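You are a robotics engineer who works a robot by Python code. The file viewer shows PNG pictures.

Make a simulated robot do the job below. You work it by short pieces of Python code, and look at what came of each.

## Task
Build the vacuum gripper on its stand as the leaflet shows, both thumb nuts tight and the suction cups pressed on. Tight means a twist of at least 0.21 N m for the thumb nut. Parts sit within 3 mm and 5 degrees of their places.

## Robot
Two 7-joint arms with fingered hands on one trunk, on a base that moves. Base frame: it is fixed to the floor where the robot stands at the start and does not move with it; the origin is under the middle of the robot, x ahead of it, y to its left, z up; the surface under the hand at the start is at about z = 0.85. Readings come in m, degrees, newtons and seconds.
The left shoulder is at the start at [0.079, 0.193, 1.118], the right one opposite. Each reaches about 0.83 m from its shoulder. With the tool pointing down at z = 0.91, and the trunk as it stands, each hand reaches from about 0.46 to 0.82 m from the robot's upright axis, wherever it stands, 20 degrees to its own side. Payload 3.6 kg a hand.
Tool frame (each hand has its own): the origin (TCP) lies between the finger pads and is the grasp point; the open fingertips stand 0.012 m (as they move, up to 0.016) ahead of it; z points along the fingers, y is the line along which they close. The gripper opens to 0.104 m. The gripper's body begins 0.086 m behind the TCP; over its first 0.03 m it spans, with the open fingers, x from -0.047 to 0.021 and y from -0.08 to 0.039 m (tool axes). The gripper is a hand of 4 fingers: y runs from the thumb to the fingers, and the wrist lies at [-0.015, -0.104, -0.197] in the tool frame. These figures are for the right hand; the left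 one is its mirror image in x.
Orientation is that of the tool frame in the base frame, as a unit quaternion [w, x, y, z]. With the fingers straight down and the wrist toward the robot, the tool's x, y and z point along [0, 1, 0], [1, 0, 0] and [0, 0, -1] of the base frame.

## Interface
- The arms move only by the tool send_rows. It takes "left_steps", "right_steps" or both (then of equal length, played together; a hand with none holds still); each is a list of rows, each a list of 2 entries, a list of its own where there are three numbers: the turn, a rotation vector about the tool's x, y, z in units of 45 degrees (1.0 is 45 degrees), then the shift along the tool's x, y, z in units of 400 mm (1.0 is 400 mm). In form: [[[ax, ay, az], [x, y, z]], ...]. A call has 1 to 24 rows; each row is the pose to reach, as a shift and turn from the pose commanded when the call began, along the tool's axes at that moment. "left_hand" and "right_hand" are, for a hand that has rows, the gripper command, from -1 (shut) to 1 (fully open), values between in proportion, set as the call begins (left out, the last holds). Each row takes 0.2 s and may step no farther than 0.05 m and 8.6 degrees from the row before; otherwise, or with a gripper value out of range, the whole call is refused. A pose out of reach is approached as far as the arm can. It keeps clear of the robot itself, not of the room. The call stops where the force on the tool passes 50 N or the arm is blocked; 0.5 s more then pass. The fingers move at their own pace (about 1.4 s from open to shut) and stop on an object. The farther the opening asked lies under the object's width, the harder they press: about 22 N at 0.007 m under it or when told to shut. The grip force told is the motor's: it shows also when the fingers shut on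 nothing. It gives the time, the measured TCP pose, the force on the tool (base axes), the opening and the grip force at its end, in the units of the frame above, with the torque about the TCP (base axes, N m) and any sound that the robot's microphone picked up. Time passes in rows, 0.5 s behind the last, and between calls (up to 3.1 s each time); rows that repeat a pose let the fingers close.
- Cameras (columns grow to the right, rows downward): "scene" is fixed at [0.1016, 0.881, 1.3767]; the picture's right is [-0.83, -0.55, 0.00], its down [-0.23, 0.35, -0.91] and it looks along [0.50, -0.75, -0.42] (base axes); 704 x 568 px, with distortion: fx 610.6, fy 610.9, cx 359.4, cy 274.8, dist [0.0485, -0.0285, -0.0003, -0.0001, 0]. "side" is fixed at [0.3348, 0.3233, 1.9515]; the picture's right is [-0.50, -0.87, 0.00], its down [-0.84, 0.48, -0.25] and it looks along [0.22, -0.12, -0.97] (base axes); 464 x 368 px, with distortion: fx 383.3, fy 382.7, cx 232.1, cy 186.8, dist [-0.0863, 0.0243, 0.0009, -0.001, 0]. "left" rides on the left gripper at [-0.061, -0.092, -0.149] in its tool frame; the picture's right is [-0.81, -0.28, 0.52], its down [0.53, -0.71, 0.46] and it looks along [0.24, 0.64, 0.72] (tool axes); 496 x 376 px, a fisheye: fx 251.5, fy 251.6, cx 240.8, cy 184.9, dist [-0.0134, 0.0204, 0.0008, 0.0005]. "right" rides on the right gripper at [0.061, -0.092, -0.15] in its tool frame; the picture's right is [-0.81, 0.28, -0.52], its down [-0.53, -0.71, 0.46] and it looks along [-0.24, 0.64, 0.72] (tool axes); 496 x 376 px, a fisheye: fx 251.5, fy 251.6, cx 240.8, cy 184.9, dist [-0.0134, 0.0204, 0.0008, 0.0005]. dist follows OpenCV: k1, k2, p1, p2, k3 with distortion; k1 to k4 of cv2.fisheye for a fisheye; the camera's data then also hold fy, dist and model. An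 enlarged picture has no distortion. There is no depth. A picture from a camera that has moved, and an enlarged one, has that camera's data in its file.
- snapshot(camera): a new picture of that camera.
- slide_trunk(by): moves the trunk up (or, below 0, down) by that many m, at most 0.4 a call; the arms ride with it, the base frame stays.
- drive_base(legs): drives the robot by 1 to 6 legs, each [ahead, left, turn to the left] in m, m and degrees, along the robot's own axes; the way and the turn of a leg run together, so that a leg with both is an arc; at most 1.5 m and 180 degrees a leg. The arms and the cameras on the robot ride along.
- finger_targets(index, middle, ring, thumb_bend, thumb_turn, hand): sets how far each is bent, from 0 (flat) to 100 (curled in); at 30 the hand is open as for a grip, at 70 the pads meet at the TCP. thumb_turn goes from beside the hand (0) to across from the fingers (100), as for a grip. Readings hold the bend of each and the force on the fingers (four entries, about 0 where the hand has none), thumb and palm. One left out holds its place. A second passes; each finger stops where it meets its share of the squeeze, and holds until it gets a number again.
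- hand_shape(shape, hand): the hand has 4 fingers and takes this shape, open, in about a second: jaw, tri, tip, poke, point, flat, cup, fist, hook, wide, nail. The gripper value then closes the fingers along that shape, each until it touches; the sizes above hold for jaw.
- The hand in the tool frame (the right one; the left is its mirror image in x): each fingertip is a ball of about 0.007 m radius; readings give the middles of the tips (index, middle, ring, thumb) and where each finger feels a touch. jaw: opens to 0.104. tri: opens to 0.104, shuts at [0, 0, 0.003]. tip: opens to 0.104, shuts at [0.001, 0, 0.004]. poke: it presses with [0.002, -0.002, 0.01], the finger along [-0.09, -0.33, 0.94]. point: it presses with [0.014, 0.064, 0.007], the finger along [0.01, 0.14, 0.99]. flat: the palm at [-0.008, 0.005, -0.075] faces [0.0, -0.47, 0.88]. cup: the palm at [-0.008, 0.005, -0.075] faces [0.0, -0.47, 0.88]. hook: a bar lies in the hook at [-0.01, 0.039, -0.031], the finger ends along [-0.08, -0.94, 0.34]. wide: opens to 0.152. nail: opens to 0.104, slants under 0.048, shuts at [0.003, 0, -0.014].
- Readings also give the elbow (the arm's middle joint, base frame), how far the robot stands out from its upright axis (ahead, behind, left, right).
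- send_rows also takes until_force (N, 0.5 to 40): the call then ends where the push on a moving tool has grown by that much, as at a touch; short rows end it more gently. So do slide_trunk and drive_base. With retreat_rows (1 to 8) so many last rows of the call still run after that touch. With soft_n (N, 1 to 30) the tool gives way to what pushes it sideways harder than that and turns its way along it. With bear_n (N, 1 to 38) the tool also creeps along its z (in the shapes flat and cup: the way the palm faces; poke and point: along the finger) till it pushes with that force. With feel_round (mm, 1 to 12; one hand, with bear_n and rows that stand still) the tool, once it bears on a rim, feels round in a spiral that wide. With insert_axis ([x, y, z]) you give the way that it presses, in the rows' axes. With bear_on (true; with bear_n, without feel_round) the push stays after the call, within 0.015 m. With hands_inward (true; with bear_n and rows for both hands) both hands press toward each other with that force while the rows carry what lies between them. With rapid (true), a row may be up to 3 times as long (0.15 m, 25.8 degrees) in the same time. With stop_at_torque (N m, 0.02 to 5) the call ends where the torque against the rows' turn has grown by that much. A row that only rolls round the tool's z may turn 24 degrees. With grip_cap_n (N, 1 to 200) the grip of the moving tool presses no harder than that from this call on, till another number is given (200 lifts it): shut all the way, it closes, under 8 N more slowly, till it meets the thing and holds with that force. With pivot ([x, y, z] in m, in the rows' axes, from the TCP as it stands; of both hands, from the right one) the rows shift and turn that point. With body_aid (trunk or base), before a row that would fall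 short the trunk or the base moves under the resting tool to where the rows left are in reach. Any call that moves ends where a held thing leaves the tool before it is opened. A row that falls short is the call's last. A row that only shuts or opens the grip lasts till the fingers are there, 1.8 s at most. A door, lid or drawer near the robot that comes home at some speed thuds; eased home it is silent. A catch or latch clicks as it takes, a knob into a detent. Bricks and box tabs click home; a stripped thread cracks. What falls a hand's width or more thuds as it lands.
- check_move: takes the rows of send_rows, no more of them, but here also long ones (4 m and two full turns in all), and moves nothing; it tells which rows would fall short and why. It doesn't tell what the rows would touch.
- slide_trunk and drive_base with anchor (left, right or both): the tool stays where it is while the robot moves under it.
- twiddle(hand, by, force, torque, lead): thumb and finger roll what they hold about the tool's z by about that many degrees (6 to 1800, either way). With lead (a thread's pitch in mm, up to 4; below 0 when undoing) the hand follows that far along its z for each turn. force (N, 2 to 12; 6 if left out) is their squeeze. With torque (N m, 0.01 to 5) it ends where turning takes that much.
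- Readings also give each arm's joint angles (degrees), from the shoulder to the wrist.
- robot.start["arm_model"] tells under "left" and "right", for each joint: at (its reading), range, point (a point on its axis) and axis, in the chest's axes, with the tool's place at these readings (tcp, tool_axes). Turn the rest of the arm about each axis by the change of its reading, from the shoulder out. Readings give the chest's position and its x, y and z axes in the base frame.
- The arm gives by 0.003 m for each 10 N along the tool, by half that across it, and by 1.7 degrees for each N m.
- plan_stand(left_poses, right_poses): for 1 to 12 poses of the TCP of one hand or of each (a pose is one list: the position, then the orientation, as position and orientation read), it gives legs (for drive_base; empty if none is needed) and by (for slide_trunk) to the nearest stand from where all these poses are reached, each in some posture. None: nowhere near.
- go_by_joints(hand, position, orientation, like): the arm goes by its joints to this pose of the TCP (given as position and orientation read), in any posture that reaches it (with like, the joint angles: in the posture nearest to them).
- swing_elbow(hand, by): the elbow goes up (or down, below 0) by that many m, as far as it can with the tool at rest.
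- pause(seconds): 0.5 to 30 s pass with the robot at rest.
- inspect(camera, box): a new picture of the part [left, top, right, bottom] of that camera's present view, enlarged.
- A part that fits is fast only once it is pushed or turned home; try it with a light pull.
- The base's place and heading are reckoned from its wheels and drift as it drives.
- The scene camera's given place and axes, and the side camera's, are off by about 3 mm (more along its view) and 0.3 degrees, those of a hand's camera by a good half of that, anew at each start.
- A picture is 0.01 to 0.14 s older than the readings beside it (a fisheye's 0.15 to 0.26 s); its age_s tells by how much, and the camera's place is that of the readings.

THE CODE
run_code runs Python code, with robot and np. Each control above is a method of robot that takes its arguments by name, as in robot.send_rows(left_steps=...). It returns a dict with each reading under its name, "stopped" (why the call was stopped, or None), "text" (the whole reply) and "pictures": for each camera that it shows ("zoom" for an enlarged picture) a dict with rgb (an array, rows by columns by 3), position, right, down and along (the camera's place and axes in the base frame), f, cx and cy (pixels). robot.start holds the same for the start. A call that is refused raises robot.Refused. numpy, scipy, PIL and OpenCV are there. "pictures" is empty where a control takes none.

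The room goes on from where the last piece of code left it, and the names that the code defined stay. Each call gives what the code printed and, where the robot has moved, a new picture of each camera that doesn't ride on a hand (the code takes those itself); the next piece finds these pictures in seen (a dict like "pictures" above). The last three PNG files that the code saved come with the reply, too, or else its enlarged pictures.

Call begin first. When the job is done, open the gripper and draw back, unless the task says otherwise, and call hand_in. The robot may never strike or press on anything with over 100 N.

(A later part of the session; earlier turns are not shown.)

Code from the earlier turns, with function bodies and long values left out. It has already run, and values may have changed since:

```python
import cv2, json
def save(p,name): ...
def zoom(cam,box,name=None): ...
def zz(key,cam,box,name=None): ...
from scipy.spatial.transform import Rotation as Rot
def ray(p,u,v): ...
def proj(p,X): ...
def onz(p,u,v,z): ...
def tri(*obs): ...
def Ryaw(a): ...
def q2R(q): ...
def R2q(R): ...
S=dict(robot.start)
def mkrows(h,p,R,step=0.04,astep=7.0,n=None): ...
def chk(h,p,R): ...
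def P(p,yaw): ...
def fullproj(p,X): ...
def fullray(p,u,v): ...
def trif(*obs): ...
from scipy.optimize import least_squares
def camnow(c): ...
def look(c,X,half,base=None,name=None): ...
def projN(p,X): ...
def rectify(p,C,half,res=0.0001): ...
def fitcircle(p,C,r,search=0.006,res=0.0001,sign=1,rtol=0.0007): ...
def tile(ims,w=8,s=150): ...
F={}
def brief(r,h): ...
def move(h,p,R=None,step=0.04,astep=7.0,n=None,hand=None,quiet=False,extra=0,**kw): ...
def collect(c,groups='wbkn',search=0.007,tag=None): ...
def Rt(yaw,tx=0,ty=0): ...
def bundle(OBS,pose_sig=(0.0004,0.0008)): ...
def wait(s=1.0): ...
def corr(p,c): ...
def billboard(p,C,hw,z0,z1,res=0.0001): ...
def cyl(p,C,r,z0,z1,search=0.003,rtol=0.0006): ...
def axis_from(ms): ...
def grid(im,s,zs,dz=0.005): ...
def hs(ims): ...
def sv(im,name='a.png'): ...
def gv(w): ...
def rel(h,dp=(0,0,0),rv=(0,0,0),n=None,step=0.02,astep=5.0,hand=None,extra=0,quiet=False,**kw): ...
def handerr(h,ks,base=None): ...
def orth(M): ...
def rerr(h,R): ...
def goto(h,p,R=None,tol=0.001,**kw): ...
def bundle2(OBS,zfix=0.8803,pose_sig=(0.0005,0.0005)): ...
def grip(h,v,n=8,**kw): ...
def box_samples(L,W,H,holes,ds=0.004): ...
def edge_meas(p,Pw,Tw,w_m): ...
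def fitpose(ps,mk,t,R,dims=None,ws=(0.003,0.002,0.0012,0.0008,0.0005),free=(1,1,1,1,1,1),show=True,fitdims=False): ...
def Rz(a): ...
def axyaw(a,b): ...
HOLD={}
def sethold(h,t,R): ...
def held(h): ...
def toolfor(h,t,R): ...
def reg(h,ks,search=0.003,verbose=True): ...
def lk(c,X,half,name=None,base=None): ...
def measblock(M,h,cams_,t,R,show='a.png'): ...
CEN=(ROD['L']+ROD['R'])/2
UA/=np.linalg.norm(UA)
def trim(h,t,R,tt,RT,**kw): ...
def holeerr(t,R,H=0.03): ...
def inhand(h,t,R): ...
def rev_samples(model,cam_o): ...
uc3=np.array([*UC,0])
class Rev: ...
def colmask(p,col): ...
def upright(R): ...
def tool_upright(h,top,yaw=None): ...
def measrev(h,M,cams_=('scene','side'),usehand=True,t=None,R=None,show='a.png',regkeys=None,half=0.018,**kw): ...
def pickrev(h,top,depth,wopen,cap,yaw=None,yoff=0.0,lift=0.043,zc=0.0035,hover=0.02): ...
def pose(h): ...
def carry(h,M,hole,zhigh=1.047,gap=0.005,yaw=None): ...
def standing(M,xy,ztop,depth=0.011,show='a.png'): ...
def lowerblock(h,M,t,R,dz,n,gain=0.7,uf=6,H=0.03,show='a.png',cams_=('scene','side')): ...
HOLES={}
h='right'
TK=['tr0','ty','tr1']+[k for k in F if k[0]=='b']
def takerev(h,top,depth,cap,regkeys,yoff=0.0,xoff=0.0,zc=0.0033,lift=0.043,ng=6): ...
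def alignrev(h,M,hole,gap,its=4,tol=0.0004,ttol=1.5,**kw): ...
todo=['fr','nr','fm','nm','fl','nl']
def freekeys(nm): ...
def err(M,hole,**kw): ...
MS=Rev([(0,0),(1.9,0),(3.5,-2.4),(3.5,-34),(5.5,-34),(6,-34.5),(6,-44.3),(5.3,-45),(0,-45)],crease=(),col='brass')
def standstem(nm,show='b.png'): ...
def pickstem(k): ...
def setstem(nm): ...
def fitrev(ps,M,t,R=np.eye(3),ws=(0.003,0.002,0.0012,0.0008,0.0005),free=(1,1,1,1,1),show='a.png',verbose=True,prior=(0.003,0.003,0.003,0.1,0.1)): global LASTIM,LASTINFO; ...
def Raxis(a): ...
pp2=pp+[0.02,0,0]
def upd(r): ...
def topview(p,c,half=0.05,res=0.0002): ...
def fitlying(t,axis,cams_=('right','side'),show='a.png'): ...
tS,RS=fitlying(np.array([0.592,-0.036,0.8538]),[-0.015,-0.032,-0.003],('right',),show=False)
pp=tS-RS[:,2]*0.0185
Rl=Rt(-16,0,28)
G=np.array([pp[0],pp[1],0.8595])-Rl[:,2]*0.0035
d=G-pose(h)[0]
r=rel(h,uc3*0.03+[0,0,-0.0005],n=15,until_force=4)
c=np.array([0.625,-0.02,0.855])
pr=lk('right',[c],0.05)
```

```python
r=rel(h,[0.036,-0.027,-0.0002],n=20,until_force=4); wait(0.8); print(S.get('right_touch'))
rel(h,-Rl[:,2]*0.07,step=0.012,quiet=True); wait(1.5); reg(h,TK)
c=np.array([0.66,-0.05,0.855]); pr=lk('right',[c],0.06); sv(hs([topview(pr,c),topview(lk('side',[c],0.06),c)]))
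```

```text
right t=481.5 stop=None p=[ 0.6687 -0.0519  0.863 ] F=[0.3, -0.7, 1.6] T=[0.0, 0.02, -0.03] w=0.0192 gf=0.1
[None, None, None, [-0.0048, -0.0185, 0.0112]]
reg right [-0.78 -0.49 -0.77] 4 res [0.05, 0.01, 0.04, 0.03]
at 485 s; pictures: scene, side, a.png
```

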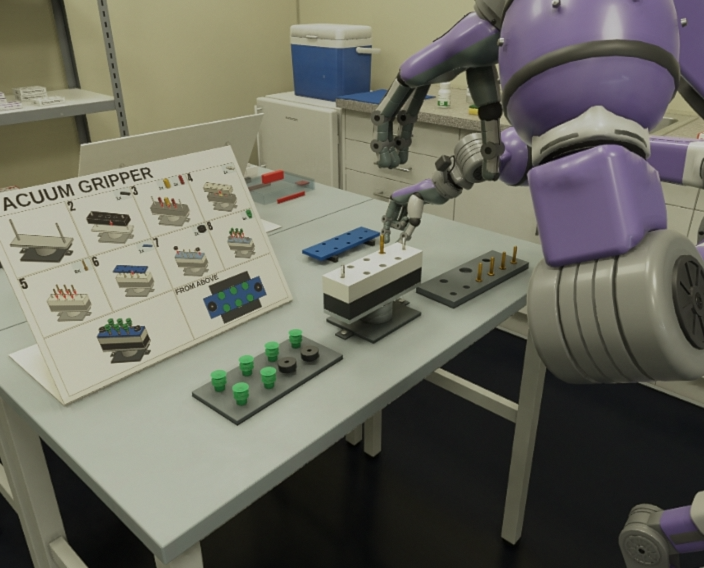

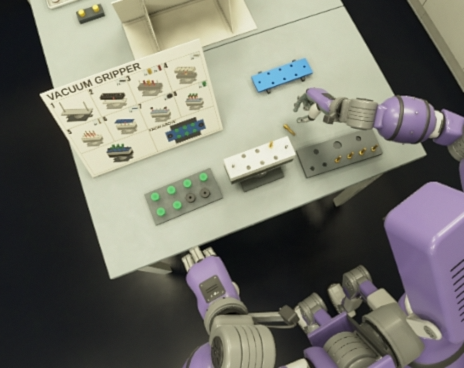

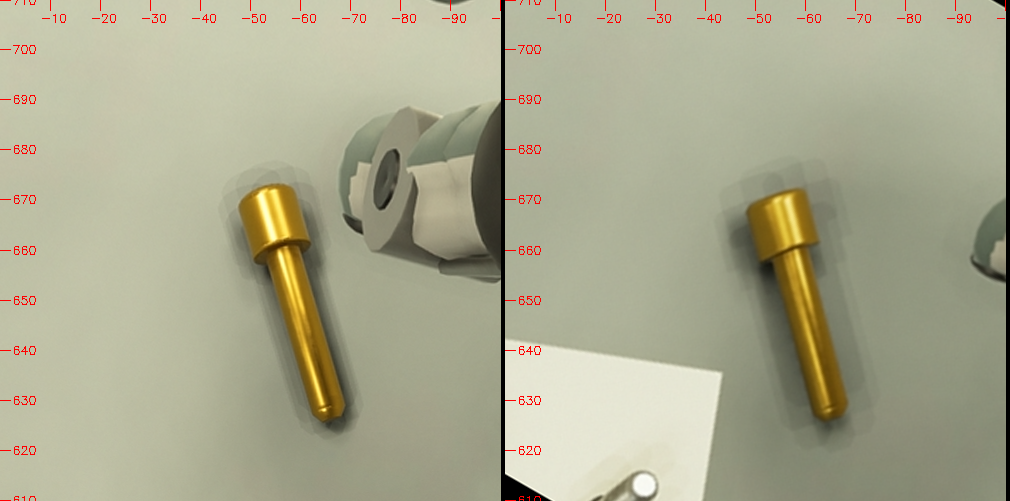

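```python
tS,RS=fitlying(np.array([0.626,-0.066,0.8538]),[-0.044,-0.013,-0.0035],('right','side'),show=False)
ax=RS[:,2]; yawp=np.degrees(np.arctan2(ax[1],ax[0]))%360-90; print(yawp)
pp=tS-ax*0.022
move(h,[0.63,-0.10,1.04],20,quiet=True)
def chkpath(h,poses):
    p0,Rc=pose(h); rows=[[list(map(float,Rot.from_matrix(Rc.T@R).as_rotvec(degrees=True)/45)),list(map(float,Rc.T@(np.array(p)-p0)/0.4))] for p,R in poses]
    try: return robot.check_move(**{h+'_steps':rows})['text']
    except robot.Refused as e: return 'REF '+str(e)
def Rhand(psi,pitch=0):
    z=np.array([np.cos(np.radians(psi)),np.sin(np.radians(psi)),0]); x=np.array([0,0,1.]); return np.array([x,np.cross(z,x),z]).T
print(chkpath(h,[([pp[0],pp[1],0.95],Ryaw(60)),([pp[0],pp[1],0.92],Ryaw(yawp)),([pp[0],pp[1],0.845],Ryaw(yawp))]))
for psi in(0,20,40,60):
    print(psi,chkpath(h,[([0.6,-0.1,1.05],Ryaw(20)),([0.58,-0.05,1.06],Rhand(psi)),(HOLES['nr']+[0,0,0.07],Rhand(psi)),(HOLES['nr']+[0,0,0.012],Rhand(psi))]))
```

```text
rev top [ 0.6271 -0.0662  0.8533] bot [ 0.6701 -0.0533  0.8558] axis [-0.957  -0.2846 -0.0563] [('right', 123, 155, 0.09), ('side', 98, 147, 0.15)]
106.56310614588176
right hand would fall short: row 2, 3 (row 2: the arm is stretched; short by 0.004 m and 6.0 degrees; the last pose is in reach with the trunk moved by -0.1 m; with body_aid the robot looks for a place from which the rows are in reach)
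right fingertips at the last pose, as now bent (base frame): [[0.644, -0.044, 0.841], [0.658, -0.06, 0.893], [0.675, -0.058, 0.901], [0.654, -0.076, 0.843]]
0 every row is in reach
right fingertips at the last pose, as now bent (base frame): [[0.574, 0.038, 0.97], [0.523, 0.058, 0.961], [0.515, 0.061, 0.945], [0.573, 0.072, 0.97]]
20 every row is in reach
right fingertips at the last pose, as now bent (base frame): [[0.579, 0.041, 0.97], [0.524, 0.042, 0.961], [0.516, 0.042, 0.945], [0.566, 0.072, 0.97]]
40 every row is in reach
right fingertips at the last pose, as now bent (base frame): [[0.583, 0.045, 0.97], [0.531, 0.027, 0.961], [0.523, 0.024, 0.945], [0.56, 0.07, 0.97]]
60 every row is in reach
right fingertips at the last pose, as now bent (base frame): [[0.585, 0.05, 0.97], [0.543, 0.016, 0.961], [0.536, 0.01, 0.945], [0.556, 0.066, 0.97]]
at 487 s; pictures: scene, side, 1348_zoom.png, 1349_zoom.png
```

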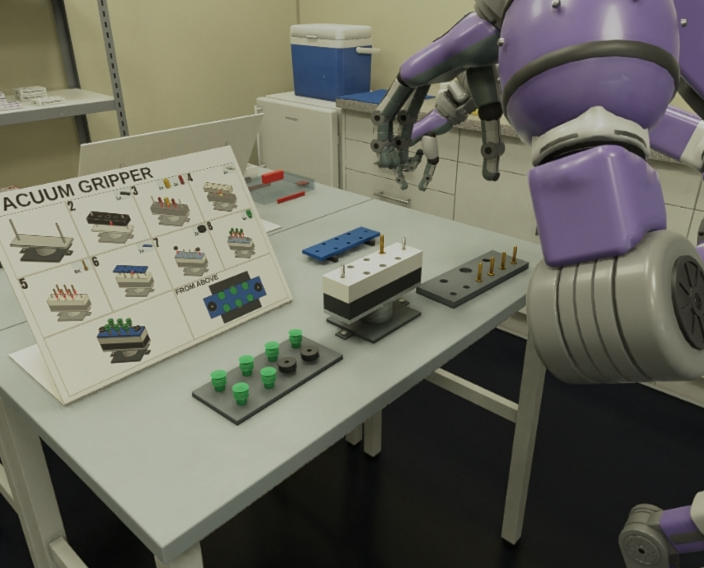

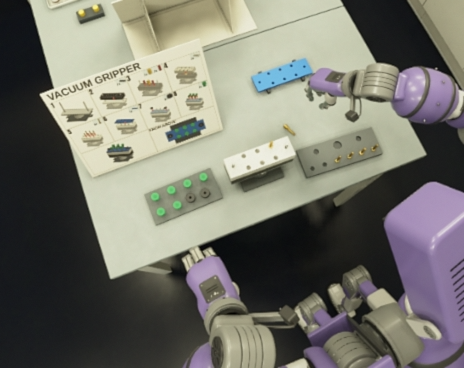

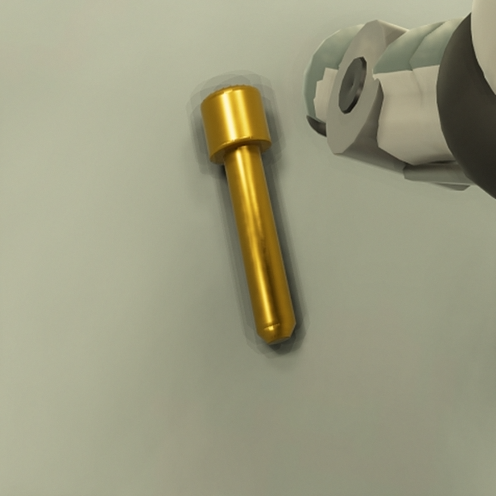

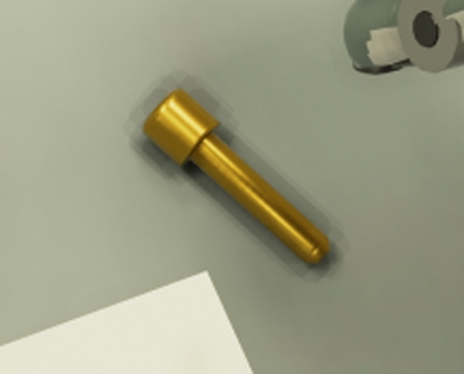

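```python
rel(h,[0,0,0.06],quiet=True)
r=upd(robot.slide_trunk(by=-0.08)); print(r['stopped'],r['chest position'],r['chest axes'],r['left_position'],r['right_position'],r['stands out'],r['left_elbow'],r['right_elbow'])
print(chkpath(h,[([pp[0],pp[1],0.98],Ryaw(60)),([pp[0],pp[1],0.92],Ryaw(yawp)),([pp[0],pp[1],0.845],Ryaw(yawp))]))
```

```text
None [0.0754, -0.0003, 1.0541] [[0.8119, 0.0, -0.5837], [0.0, 1.0, 0.0], [0.5837, 0.0, 0.8119]] [0.3575, 0.3409, 1.1399] [0.6283, -0.0992, 1.0212] [0.677, 0.289, 0.563, 0.39] [0.155, 0.491, 1.1021] [0.3838, -0.313, 1.0376]
every row is in reach
right fingertips at the last pose, as now bent (base frame): [[0.644, -0.045, 0.84], [0.659, -0.062, 0.891], [0.675, -0.06, 0.899], [0.654, -0.078, 0.841]]
at 490 s; pictures: scene, side
```

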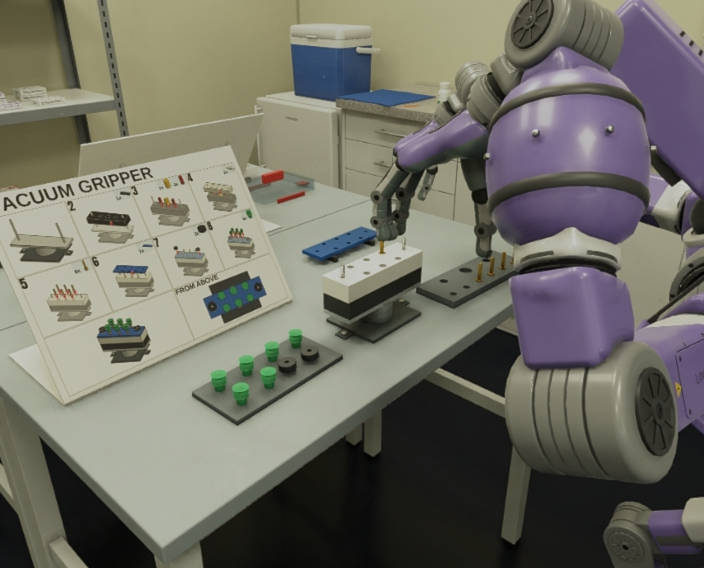

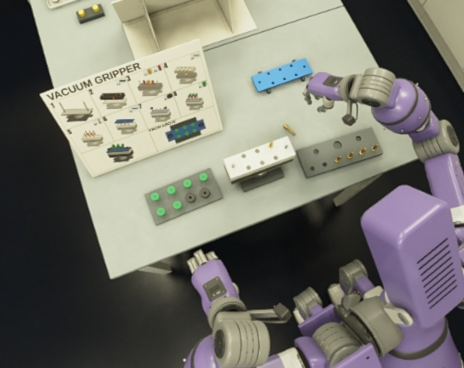

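```python
print(chk('left',[0.34,0.30,1.25],Ryaw(0)))
move('left',[0.34,0.30,1.24],0)
upd(robot.hand_shape(shape='nail',hand=h))
grip(h,gv(0.018),n=5,grip_cap_n=5)
move(h,[pp[0],pp[1]-0.02,1.0],60,quiet=True); move(h,[pp[0],pp[1]-0.01,0.96],yawp,quiet=True)
goto(h,[pp[0],pp[1],0.90],yawp,step=0.02); print(S['right_fingertips'],S['right_joint angles'],S['right_elbow'])
sv(hs([camnow('right')['rgb'],lk('scene',[pp+[0,0,0.1]],0.12)['rgb']]))
```

```text
left hand would fall short: row 2, 3, 4, 5, 6 (row 2: joint 1, 6 at its end (1 is at the shoulder); short by 0.02 m and 0.0 degrees; another posture of the arm reaches the last pose; with body_aid the robot looks for a place from which the rows are in reach)
left fingertips at the last pose, as now bent (base frame): [[0.391, 0.293, 1.245], [0.391, 0.31, 1.245], [0.391, 0.326, 1.248], [0.29, 0.299, 1.246]]
left t=490.6 stop=None p=[0.3554 0.331  1.1612] F=[0.1, -1.3, 0.0] T=[-0.01, 0.01, 0.0] w=0.0867 gf=0.1 err 86.6mm 0.17deg
right t=494.7 stop=None p=[ 0.6297 -0.0992  1.0197] F=[0.0, 0.0, -1.1] T=[0.03, -0.03, 0.0] w=0.0179 gf=0.1 ff [0.0, 0.0, 0.1, 0.1, 0.0, 0.1]
right t=498.2 stop=None p=[ 0.6471 -0.0733  0.9654] F=[-0.5, -0.2, -0.3] T=[0.04, -0.04, -0.03] w=0.0179 gf=0.0 err 5.1mm 4.45deg
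right t=502.0 stop=None p=[ 0.6464 -0.06    0.8998] F=[0.5, -0.1, 0.0] T=[0.01, 0.02, 0.01] w=0.0179 gf=0.1 perr [-2.   0.4 -0.6] rerr [-0.33 -0.07 -0.21]
[[0.0027, 0.0159, -0.0142], [-0.0092, -0.0038, -0.047], [-0.0249, -0.007, -0.0549], [0.0026, -0.0174, -0.0147]] [126.3, 1.2, -49.4, 13.2, 87.5, -102.0, -90.5] [0.4016, -0.1746, 1.0683]
at 502 s; pictures: scene, side, a.png
```

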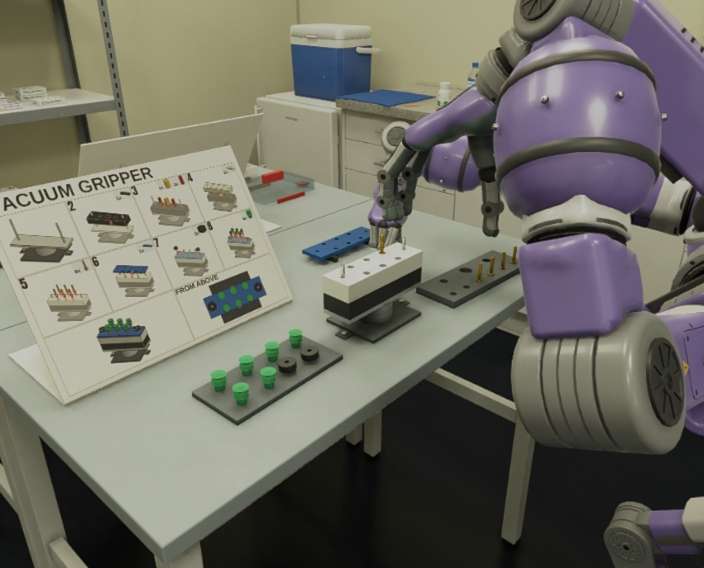

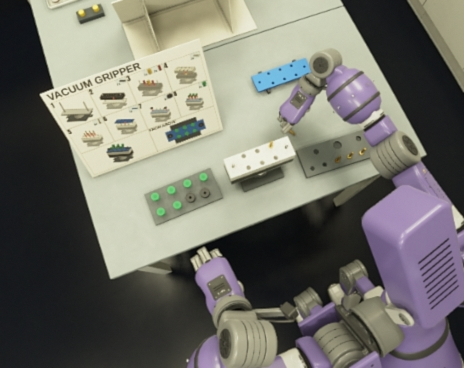

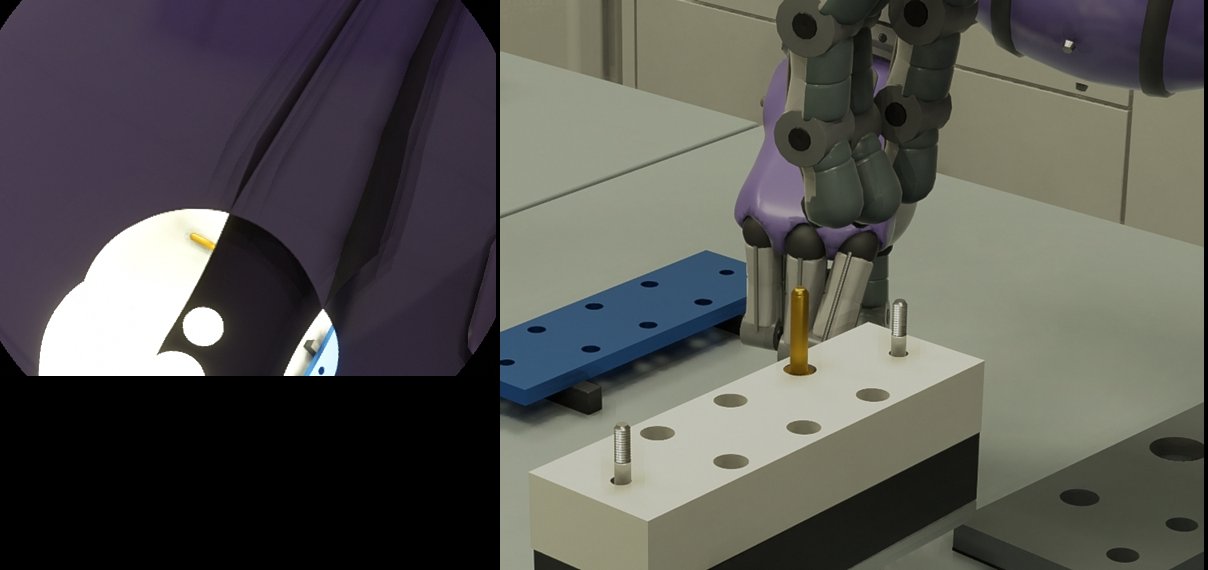

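```python
Rp=Ryaw(yawp); G=tS-ax*0.021-Rp@[0.0026,-0.0007,0]; G[2]=0.856
goto(h,G,yawp,step=0.012); print(S['right_joint angles'])
c=np.array([0.648,-0.06,0.855]); a=lk('side',[c],0.04)
r=rel(h,[0,0,-0.015],n=15,until_force=2.5); wait(0.5); print(pose(h)[0]-G,S.get('right_touch'),S['right_fingertips'])
b=lk('side',[c],0.04); sv(hs([a['rgb'],b['rgb']]))
```

```text
right t=505.1 stop=None p=[ 0.6479 -0.0588  0.8579] F=[-0.4, -0.5, -0.5] T=[-0.01, 0.02, 0.04] w=0.0179 gf=0.0 perr [-1.3  0.7  1.5] rerr [-0.26  0.08 -0.16]
[121.7, 1.0, -46.1, 13.6, 83.1, -99.2, -92.7]
right t=508.4 stop=None p=[ 0.648  -0.0598  0.8435] F=[1.0, 0.0, 0.1] T=[0.04, 0.01, 0.0] w=0.0183 gf=0.1
[-0.0019 -0.0005 -0.0124] [[0.0057, 0.013, -0.007], None, None, None] [[0.0027, 0.0159, -0.0142], [-0.0092, -0.0038, -0.047], [-0.0249, -0.007, -0.0549], [0.0026, -0.0174, -0.0147]]
at 509 s; pictures: scene, side, a.png
```

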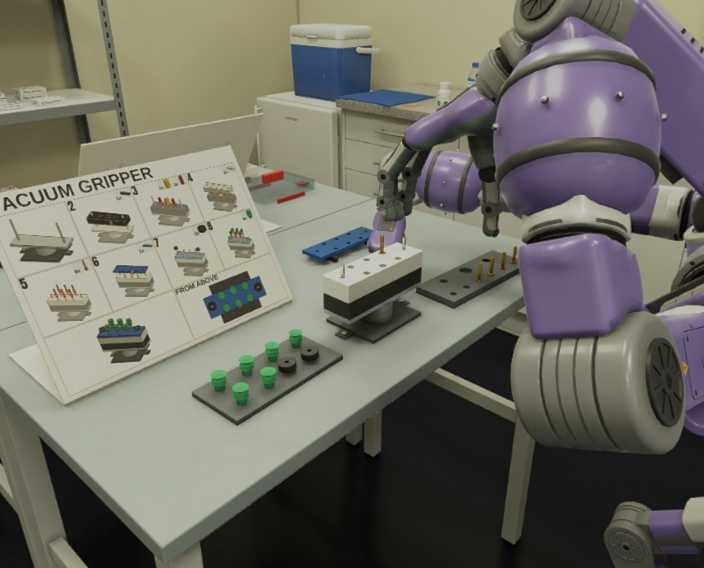

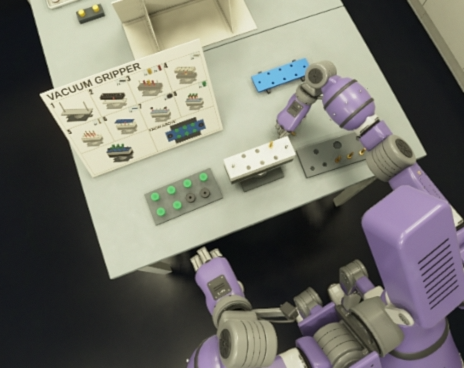

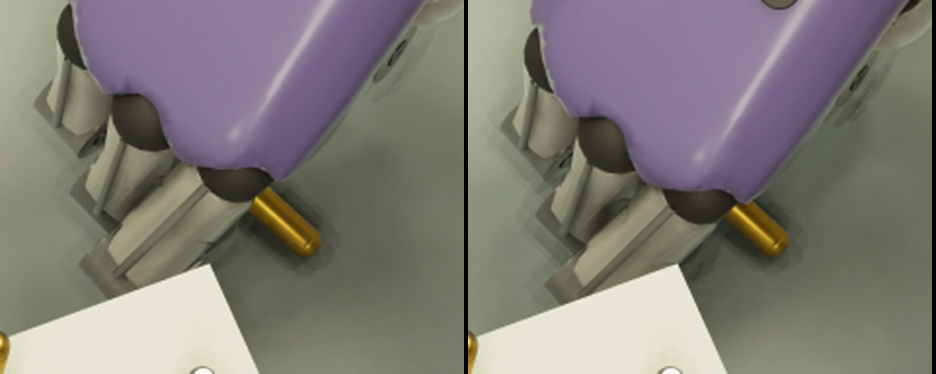

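```python
z=[[0,0,0],[0,0,0]]
r=upd(robot.send_rows(right_steps=[z]*5,bear_n=3)); print(brief(r,h),S.get('right_touch'))
r=upd(robot.send_rows(right_steps=[z]*8,right_hand=-1,grip_cap_n=5,bear_n=3)); print(brief(r,h),S.get('right_touch'),S['right_fingertips'],S['right_finger forces'])
r=rel(h,[0,0,0.016],n=3); wait(1); print(brief(S,h),S.get('right_touch'),S['right_fingertips'],S['right_finger forces'])
sv(lk('side',[c+[0,0,0.015]],0.04)['rgb'])
```

```text
t=510.1 stop=None p=[ 0.6476 -0.0593  0.8434] F=[1.5, -0.4, 4.0] T=[0.03, 0.07, -0.02] w=0.0178 gf=0.1 [[0.0064, 0.0139, -0.0072], None, None, None]
t=512.1 stop=None p=[ 0.6466 -0.058   0.8431] F=[1.6, 1.1, 2.6] T=[0.05, 0.04, 0.02] w=0.0038 gf=5.3 [[0.0051, 0.0033, -0.0106], None, None, [0.0023, -0.0045, -0.0141]] [[0.0037, 0.0059, -0.0153], [-0.0091, -0.0033, -0.0575], [-0.0249, -0.0052, -0.0623], [0.0018, -0.0113, -0.0163]] [5.5, 0.1, 0.1, 0.0, 3.3, 0.0]
right t=513.1 stop=None p=[ 0.6482 -0.0578  0.8574] F=[0.6, 0.8, 0.9] T=[0.0, 0.01, -0.02] w=0.0035 gf=5.2
t=514.1 stop=None p=[ 0.6481 -0.0577  0.8571] F=[0.4, 0.6, 0.3] T=[-0.01, 0.01, -0.02] w=0.0035 gf=5.0 [[0.0029, 0.0009, -0.012], None, None, [0.002, -0.005, -0.0135]] [[0.0042, 0.0057, -0.0132], [-0.0091, -0.0033, -0.0575], [-0.0251, -0.0048, -0.0645], [0.0018, -0.0113, -0.0163]] [3.0, 0.1, 0.1, 0.1, 2.5, 0.0]
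at 514 s; pictures: scene, side, a.png
```

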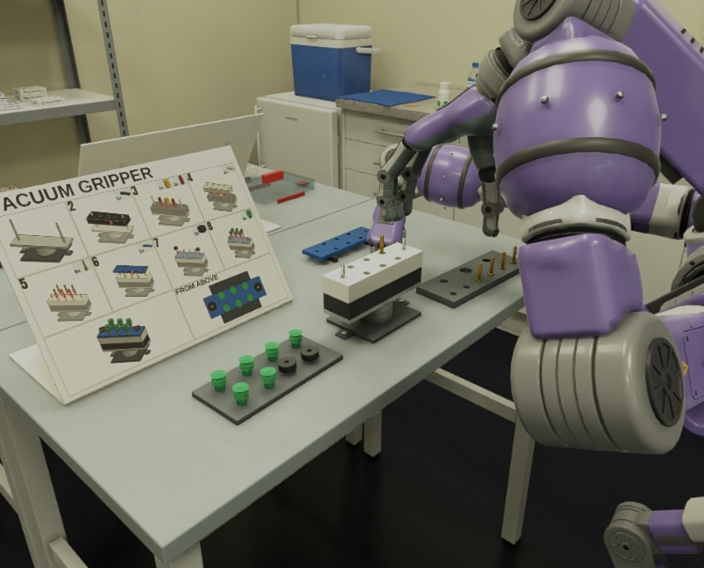

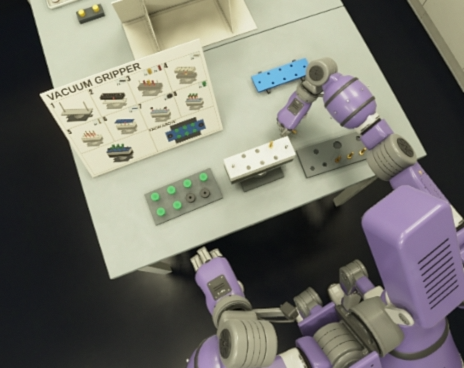

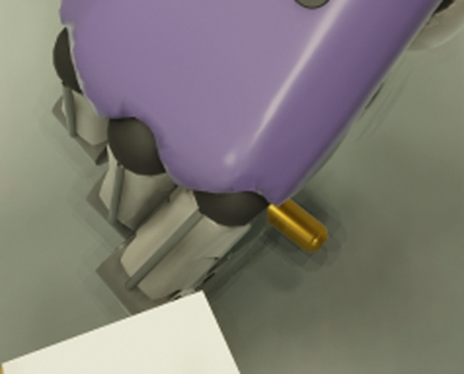

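```python
r=move(h,[0.655,-0.13,0.865],yawp-25,step=0.012,astep=4)
if not r['stopped']: r=move(h,[0.665,-0.17,0.868],30,step=0.012,astep=5)
wait(1); print(S.get('right_touch'),S['right_fingertips'],S['right_finger forces'])
p,Rt_=pose(h); c=p+Rt_@[0.003,-0.002,-0.013]
sv(hs([lk('right',[c],0.035)['rgb'],lk('scene',[c],0.035)['rgb'],lk('side',[c],0.035)['rgb']]))
```

```text
right t=516.0 stop=None p=[ 0.6562 -0.1316  0.8654] F=[0.0, 0.1, -0.1] T=[0.04, -0.01, 0.0] w=0.002 gf=5.0 err 1.5mm 0.18deg
right t=518.6 stop=None p=[ 0.6664 -0.1714  0.8661] F=[-0.8, 0.2, -0.2] T=[-0.01, 0.0, 0.0] w=0.002 gf=5.1 err 1.4mm 0.29deg
[[0.002, 0.001, -0.0112], None, None, [0.0032, -0.0046, -0.0124]] [[0.0042, 0.0057, -0.0132], [-0.0091, -0.0033, -0.0575], [-0.0251, -0.0048, -0.0645], [0.0028, -0.0113, -0.0153]] [4.0, 0.0, 0.0, 0.1, 3.6, 0.0]
at 520 s; pictures: scene, side, a.png
```

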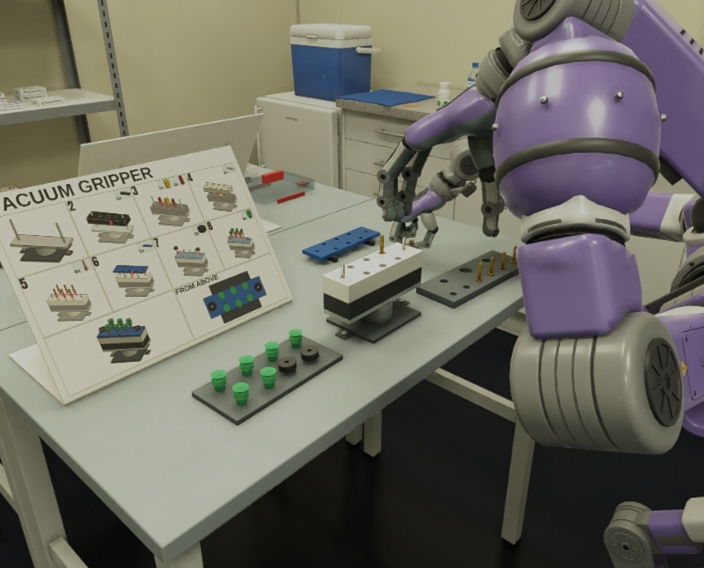

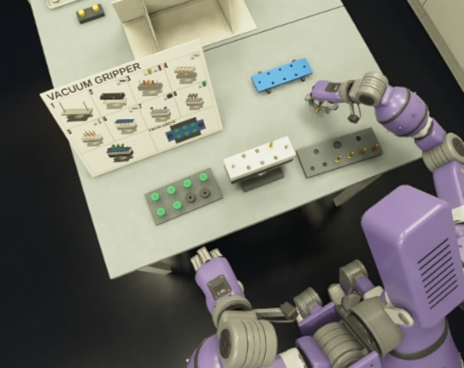

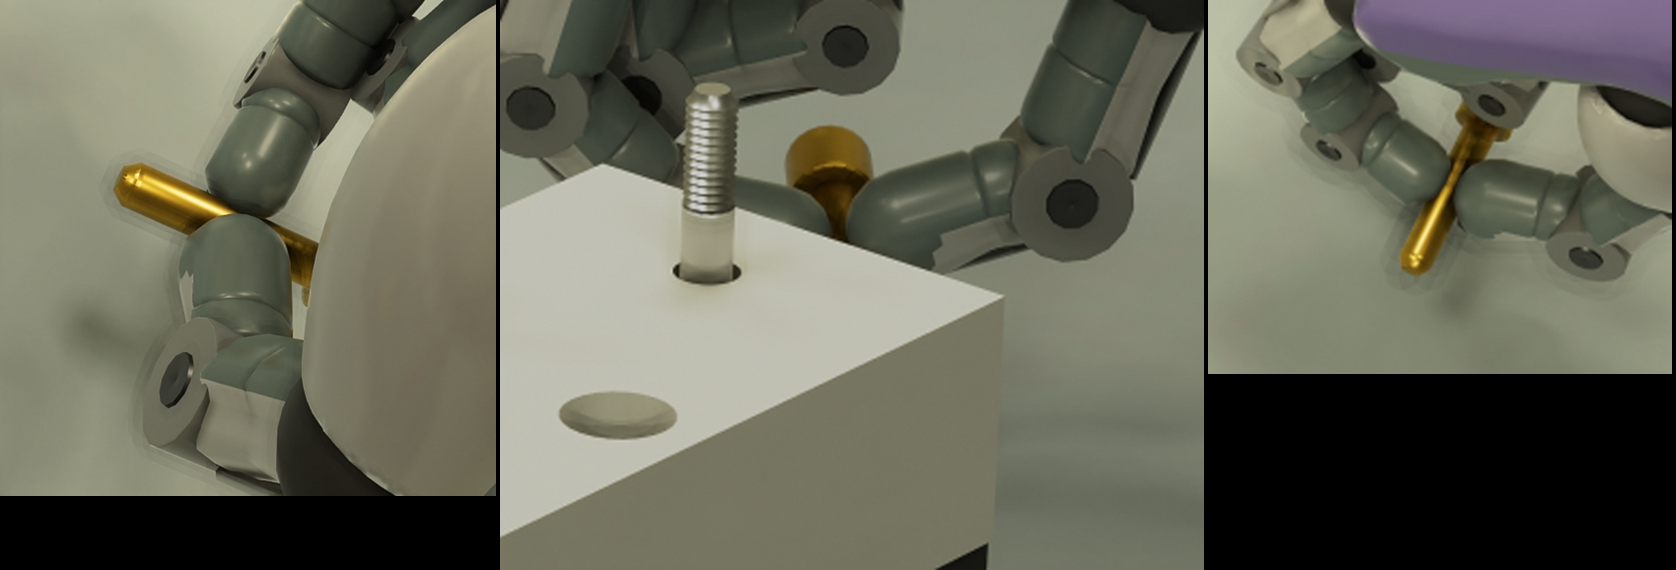

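```python
rel(h,[0,0,-0.016],n=3,quiet=True)
for i in range(6):
    wait(2.0); print(S['t'],S['right_grip_width'],S['right_gripper_force'],S.get('right_touch'),S['right_fingertips'][0],S['right_fingertips'][3],S['right_finger forces'])
p,Rt_=pose(h); c=p+Rt_@[0.003,-0.002,-0.013]
sv(hs([lk('right',[c],0.035)['rgb'],lk('side',[c],0.035)['rgb']]))
```

```text
522.5 0.002 4.7 [[0.0012, 0.0006, -0.0106], None, None, [0.0028, -0.0053, -0.0117]] [0.0042, 0.0057, -0.0132] [0.0028, -0.0113, -0.0153] [4.0, 0.0, 0.0, 0.1, 3.5, 0.0]
524.5 0.002 5.1 [[0.0023, 0.0009, -0.0108], None, None, [0.0034, -0.0046, -0.0122]] [0.0042, 0.0057, -0.0132] [0.0028, -0.0113, -0.0153] [4.1, 0.0, 0.0, 0.0, 3.5, 0.0]
526.5 0.002 5.0 [[0.0015, 0.0, -0.0112], None, None, [0.0029, -0.0052, -0.0123]] [0.0042, 0.0057, -0.0132] [0.0028, -0.0113, -0.0153] [4.0, 0.1, 0.1, 0.0, 3.6, 0.0]
528.5 0.002 4.7 [[0.0014, 0.0011, -0.011], None, None, [0.0024, -0.0053, -0.0121]] [0.0042, 0.0057, -0.0132] [0.0028, -0.0113, -0.0153] [4.1, 0.1, 0.0, 0.0, 3.6, 0.0]
530.5 0.002 5.0 [[0.0024, 0.0014, -0.0111], None, None, [0.0034, -0.0053, -0.0119]] [0.0042, 0.0057, -0.0132] [0.0028, -0.0113, -0.0153] [4.0, 0.0, 0.0, 0.1, 3.6, 0.0]
532.5 0.002 4.6 [[0.0022, 0.0012, -0.0113], None, None, [0.0029, -0.0054, -0.012]] [0.0042, 0.0057, -0.0132] [0.0028, -0.0113, -0.0153] [4.1, 0.1, 0.0, 0.0, 3.6, 0.0]
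at 533 s; pictures: scene, side, a.png
```

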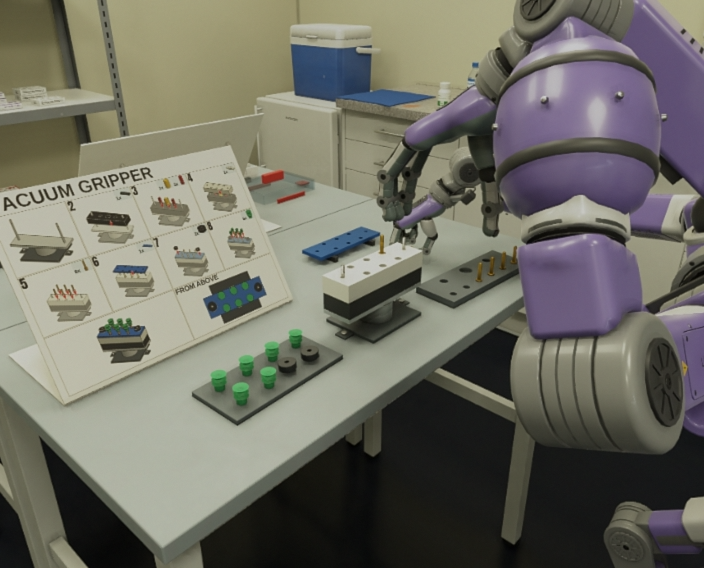

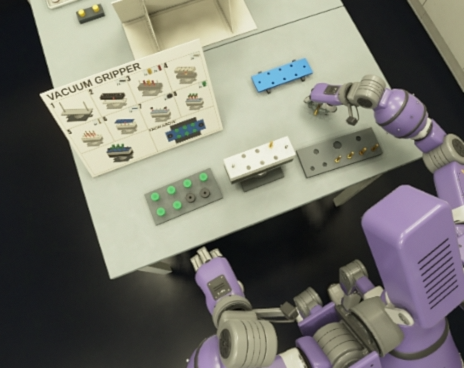

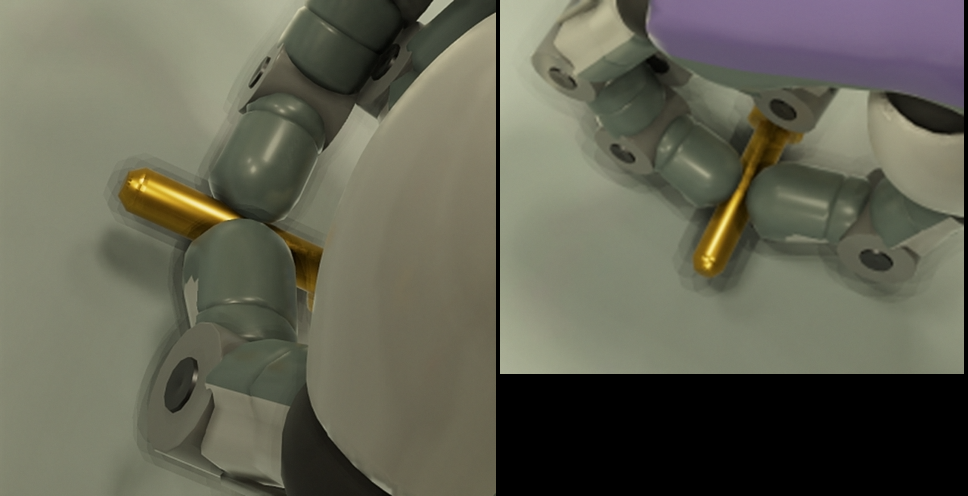

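```python
reg(h,TK); p,Rt_=pose(h); t0=p+Rt_@[0.0225,-0.002,-0.010]
ps=[lk(c_,[t0,t0-Rt_[:,0]*0.045],0.02) for c_ in('right','side')]
t,R=fitrev(ps,MS,t0,Raxis(Rt_[:,0])); sethold(h,t,R); print(HOLD[h][0],HOLD[h][1][:,2])
r=upd(robot.slide_trunk(by=0.08)); print(r['stopped'],r['right_position'],r['left_position'],S.get('right_touch'),S['right_grip_width'])
for psi in(0,15,30):
    print(psi,chkpath(h,[([0.66,-0.15,1.01],Ryaw(30)),([0.66,-0.13,1.02],Rhand(psi)),([0.60,-0.05,1.06],Rhand(psi)),(HOLES['nr']+[0,0,0.08],Rhand(psi)),(HOLES['nr']+[0.01,0,0.012],Rhand(psi))]))
```

```text
reg right [-0.91 -0.19 -0.99] 5 res [0.18, 0.16, 0.16, 0.19, 0.31]
rev top [ 0.6521 -0.1541  0.8581] bot [ 0.6764 -0.1914  0.8644] axis [-0.5401  0.8299 -0.1398] [('right', 31, 42, 0.07), ('side', 55, 86, 0.13)]
[ 0.0208 -0.0032 -0.006 ] [ 0.9889 -0.0543  0.1384]
None [0.6639, -0.1713, 0.9314] [0.3566, 0.3319, 1.2388] [[0.0017, 0.0006, -0.0105], None, None, [0.0033, -0.005, -0.0116]] 0.002
0 every row is in reach
right fingertips at the last pose, as now bent (base frame): [[0.564, 0.046, 0.975], [0.521, 0.055, 0.962], [0.514, 0.057, 0.946], [0.563, 0.063, 0.974]]
15 every row is in reach
right fingertips at the last pose, as now bent (base frame): [[0.566, 0.043, 0.975], [0.523, 0.04, 0.962], [0.515, 0.04, 0.946], [0.561, 0.059, 0.974]]
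30 every row is in reach
right fingertips at the last pose, as now bent (base frame): [[0.569, 0.04, 0.975], [0.528, 0.026, 0.962], [0.521, 0.024, 0.946], [0.56, 0.054, 0.974]]
at 534 s; pictures: scene, side, a.png
```

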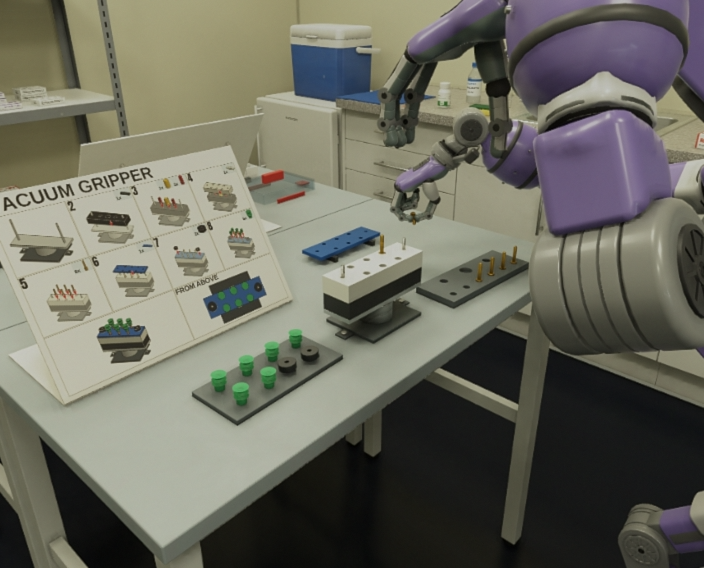

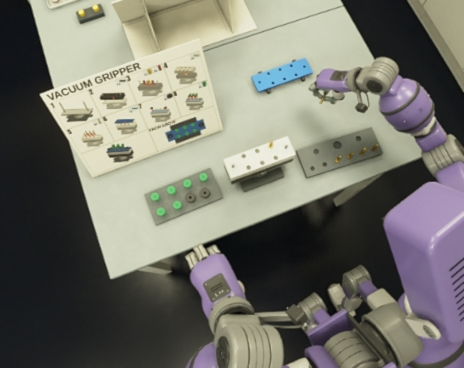

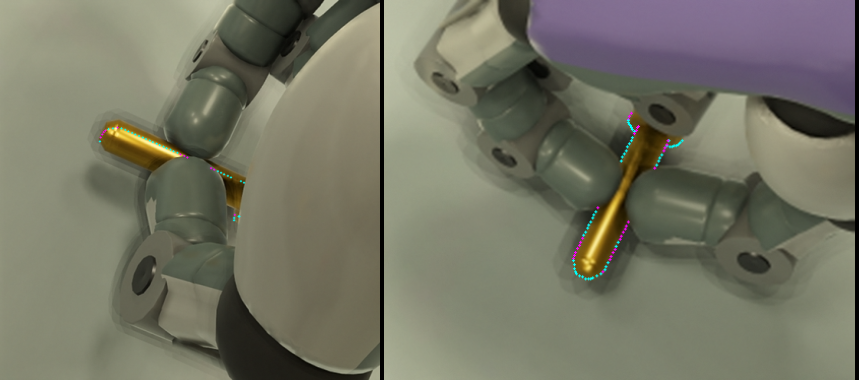

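```python
r=move(h,[0.66,-0.16,0.99],30,step=0.015)
if not r['stopped']: r=move(h,[0.66,-0.14,1.02],Rhand(15),step=0.015,astep=4.5)
wait(1); print(S.get('right_touch'),S['right_grip_width'],S['right_joint angles'],S['right_elbow'])
t,R=held(h); ps=[lk(c_,[t,t-R[:,2]*0.045],0.03) for c_ in('scene','side','left')]
sv(hs([p['rgb'] for p in ps if p is not None]))
```

```text
right t=535.2 stop=None p=[ 0.6606 -0.1593  0.9907] F=[0.8, -0.8, 0.4] T=[-0.04, -0.03, 0.03] w=0.002 gf=4.5 err 2.2mm 0.25deg
right t=541.8 stop=None p=[ 0.6603 -0.1403  1.0193] F=[0.4, -0.1, -1.0] T=[-0.02, -0.01, 0.02] w=0.0019 gf=4.8 err 1.1mm 0.24deg
[[0.0026, 0.0008, -0.0101], None, None, [0.0029, -0.0053, -0.0119]] 0.0019 [56.3, 6.7, -25.0, 109.2, -47.1, -63.3, 136.5] [0.2312, -0.2161, 0.8486]
at 543 s; pictures: scene, side, a.png
```

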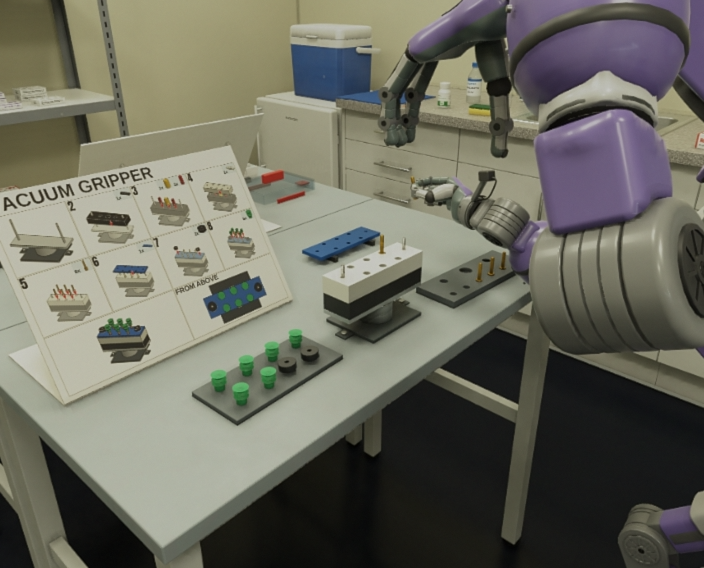

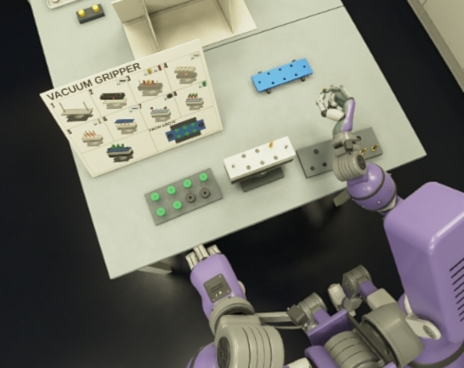

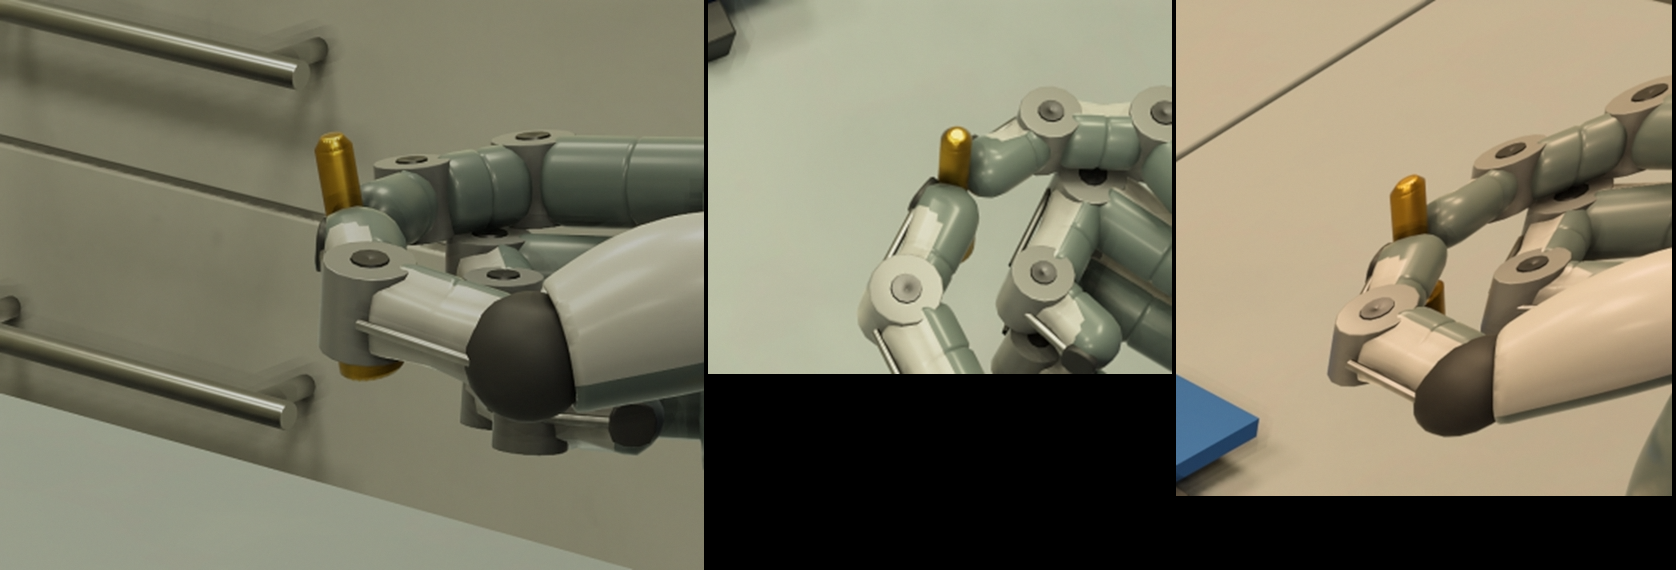

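```python
_edge_rgb=edge_meas
def edge_meas(p,Pw,Tw,w_m,col=None):
    if col is None or w_m<0.001: return _edge_rgb(p,Pw,Tw,w_m)
    if '_sat' not in p:
        f=cv2.GaussianBlur(p['rgb'].astype('f4'),(0,0),0.8); sat=(f.max(2)-f.min(2))/(f.max(2)+4)
        lo,hi={'green':(0.3,0.5)}.get(col,(0.4,0.7))
        q=dict(p); s=np.clip((sat-lo)/(hi-lo),0,1)*120; s=cv2.morphologyEx(s,cv2.MORPH_CLOSE,np.ones((7,7),'u1'))
        q['_f']=cv2.GaussianBlur(np.dstack([s,s,s]).astype('f4'),(0,0),1.0); p['_sat']=q
    return _edge_rgb(p['_sat'],Pw,Tw,w_m)
def fitrev(ps,M,t,R=np.eye(3),ws=(0.003,0.002,0.0012,0.0007,0.0005),free=(1,1,1,1,1),show='a.png',verbose=True,prior=(0.003,0.003,0.003,0.1,0.1)):
    t=np.array(t,float); R=R.copy(); fr=np.array(free,float); tot=np.zeros(5); pr=np.array(prior); ps=[p for p in ps if p is not None]
    for w in ws:
      for rep in range(2):
        ms=[]
        for p in ps:
            P_,T_=M.samples(R.T@(p['position']-t)); q,n,ok,sc=edge_meas(p,P_@R.T+t,T_@R.T,w,M.col if M.col in('brass','green') else None)
            if M.col:
                m=colmask(p,M.col); ok&=m[np.clip(q[:,1].round().astype(int),0,m.shape[0]-1),np.clip(q[:,0].round().astype(int),0,m.shape[1]-1)]>0
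            ms.append((p,P_[ok],q[ok],n[ok],sc[ok]))
        def res(a):
            a=a*fr; Rn=R@Rot.from_rotvec([a[3],a[4],0]).as_matrix(); out=[]
            for p,P_,q,n,sc in ms:
                u,v=projN(p,P_@Rn.T+t+a[:3]); out.append(((u-q[:,0])*n[:,0]+(v-q[:,1])*n[:,1])/sc*1000)
            return np.concatenate(out+[0.2*(tot+a)/pr])
        s=least_squares(res,np.zeros(5),loss='cauchy',f_scale=w*1000/4,x_scale=[.001,.001,.001,.03,.03])
        a=s.x*fr; e=res(s.x); tot=tot+a; t=t+a[:3]; R=R@Rot.from_rotvec([a[3],a[4],0]).as_matrix()
    i0=0; ims=[]; info=[]
    for p,P_,q,n,sc in ms:
        ee=e[i0:i0+len(P_)]; i0+=len(P_); info.append((p['cam'],int((abs(ee)<0.2).sum()),len(ee),round(float(np.median(abs(ee))),2) if len(ee) else None))
        im=p['rgb'].copy(); u,v=projN(p,P_@R.T+t)
        for a,b,c in zip(u,v,ee): cv2.circle(im,(int(round(a)),int(round(b))),1,(0,255,255) if abs(c)<0.2 else (255,0,255),-1)
        ims.append(cv2.resize(im,None,fx=380/im.shape[0],fy=380/im.shape[0],interpolation=cv2.INTER_AREA))
    global LASTIM,LASTINFO; LASTIM=hs(ims); LASTINFO=info
    if show: sv(LASTIM,show)
    if verbose: print('rev top',t,'bot',t-R[:,2]*M.L,'axis',R[:,2],info)
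    return t,R
WH=['w'+k for k in todo]; BK=[k for k in F if k[0]=='b']
reg('left',WH+BK+TK[:3]); reg('right',WH+BK)
t,R=held(h); ps=[lk(c_,[t,t-R[:,2]*0.045],0.015) for c_ in('scene','side','left','right')]
t,R=fitrev(ps,MS,t,R); sethold(h,t,R); print(HOLD[h][0],HOLD[h][1][:,2])
```

```text
reg left [-0.66  0.56 -0.65] 14 res [0.09, 0.24, 0.16, 0.17, 0.21, 0.09, 0.13, 0.15, 0.29, 0.24, 0.31, 0.27, 0.36, 0.35]
reg right [ 0.55 -0.16  0.44] 3 res [0.07, 0.04, 0.09]
rev top [ 0.6526 -0.1391  1.0406] bot [ 0.648  -0.1463  0.9964] axis [0.1033 0.1595 0.9818] [('scene', 25, 56, 0.22), ('side', 57, 68, 0.11), ('left', 42, 66, 0.12), ('right', 28, 49, 0.19)]
[ 0.0208 -0.0037 -0.0062] [ 0.982  -0.1231  0.1429]
at 543 s; pictures: a.png
```

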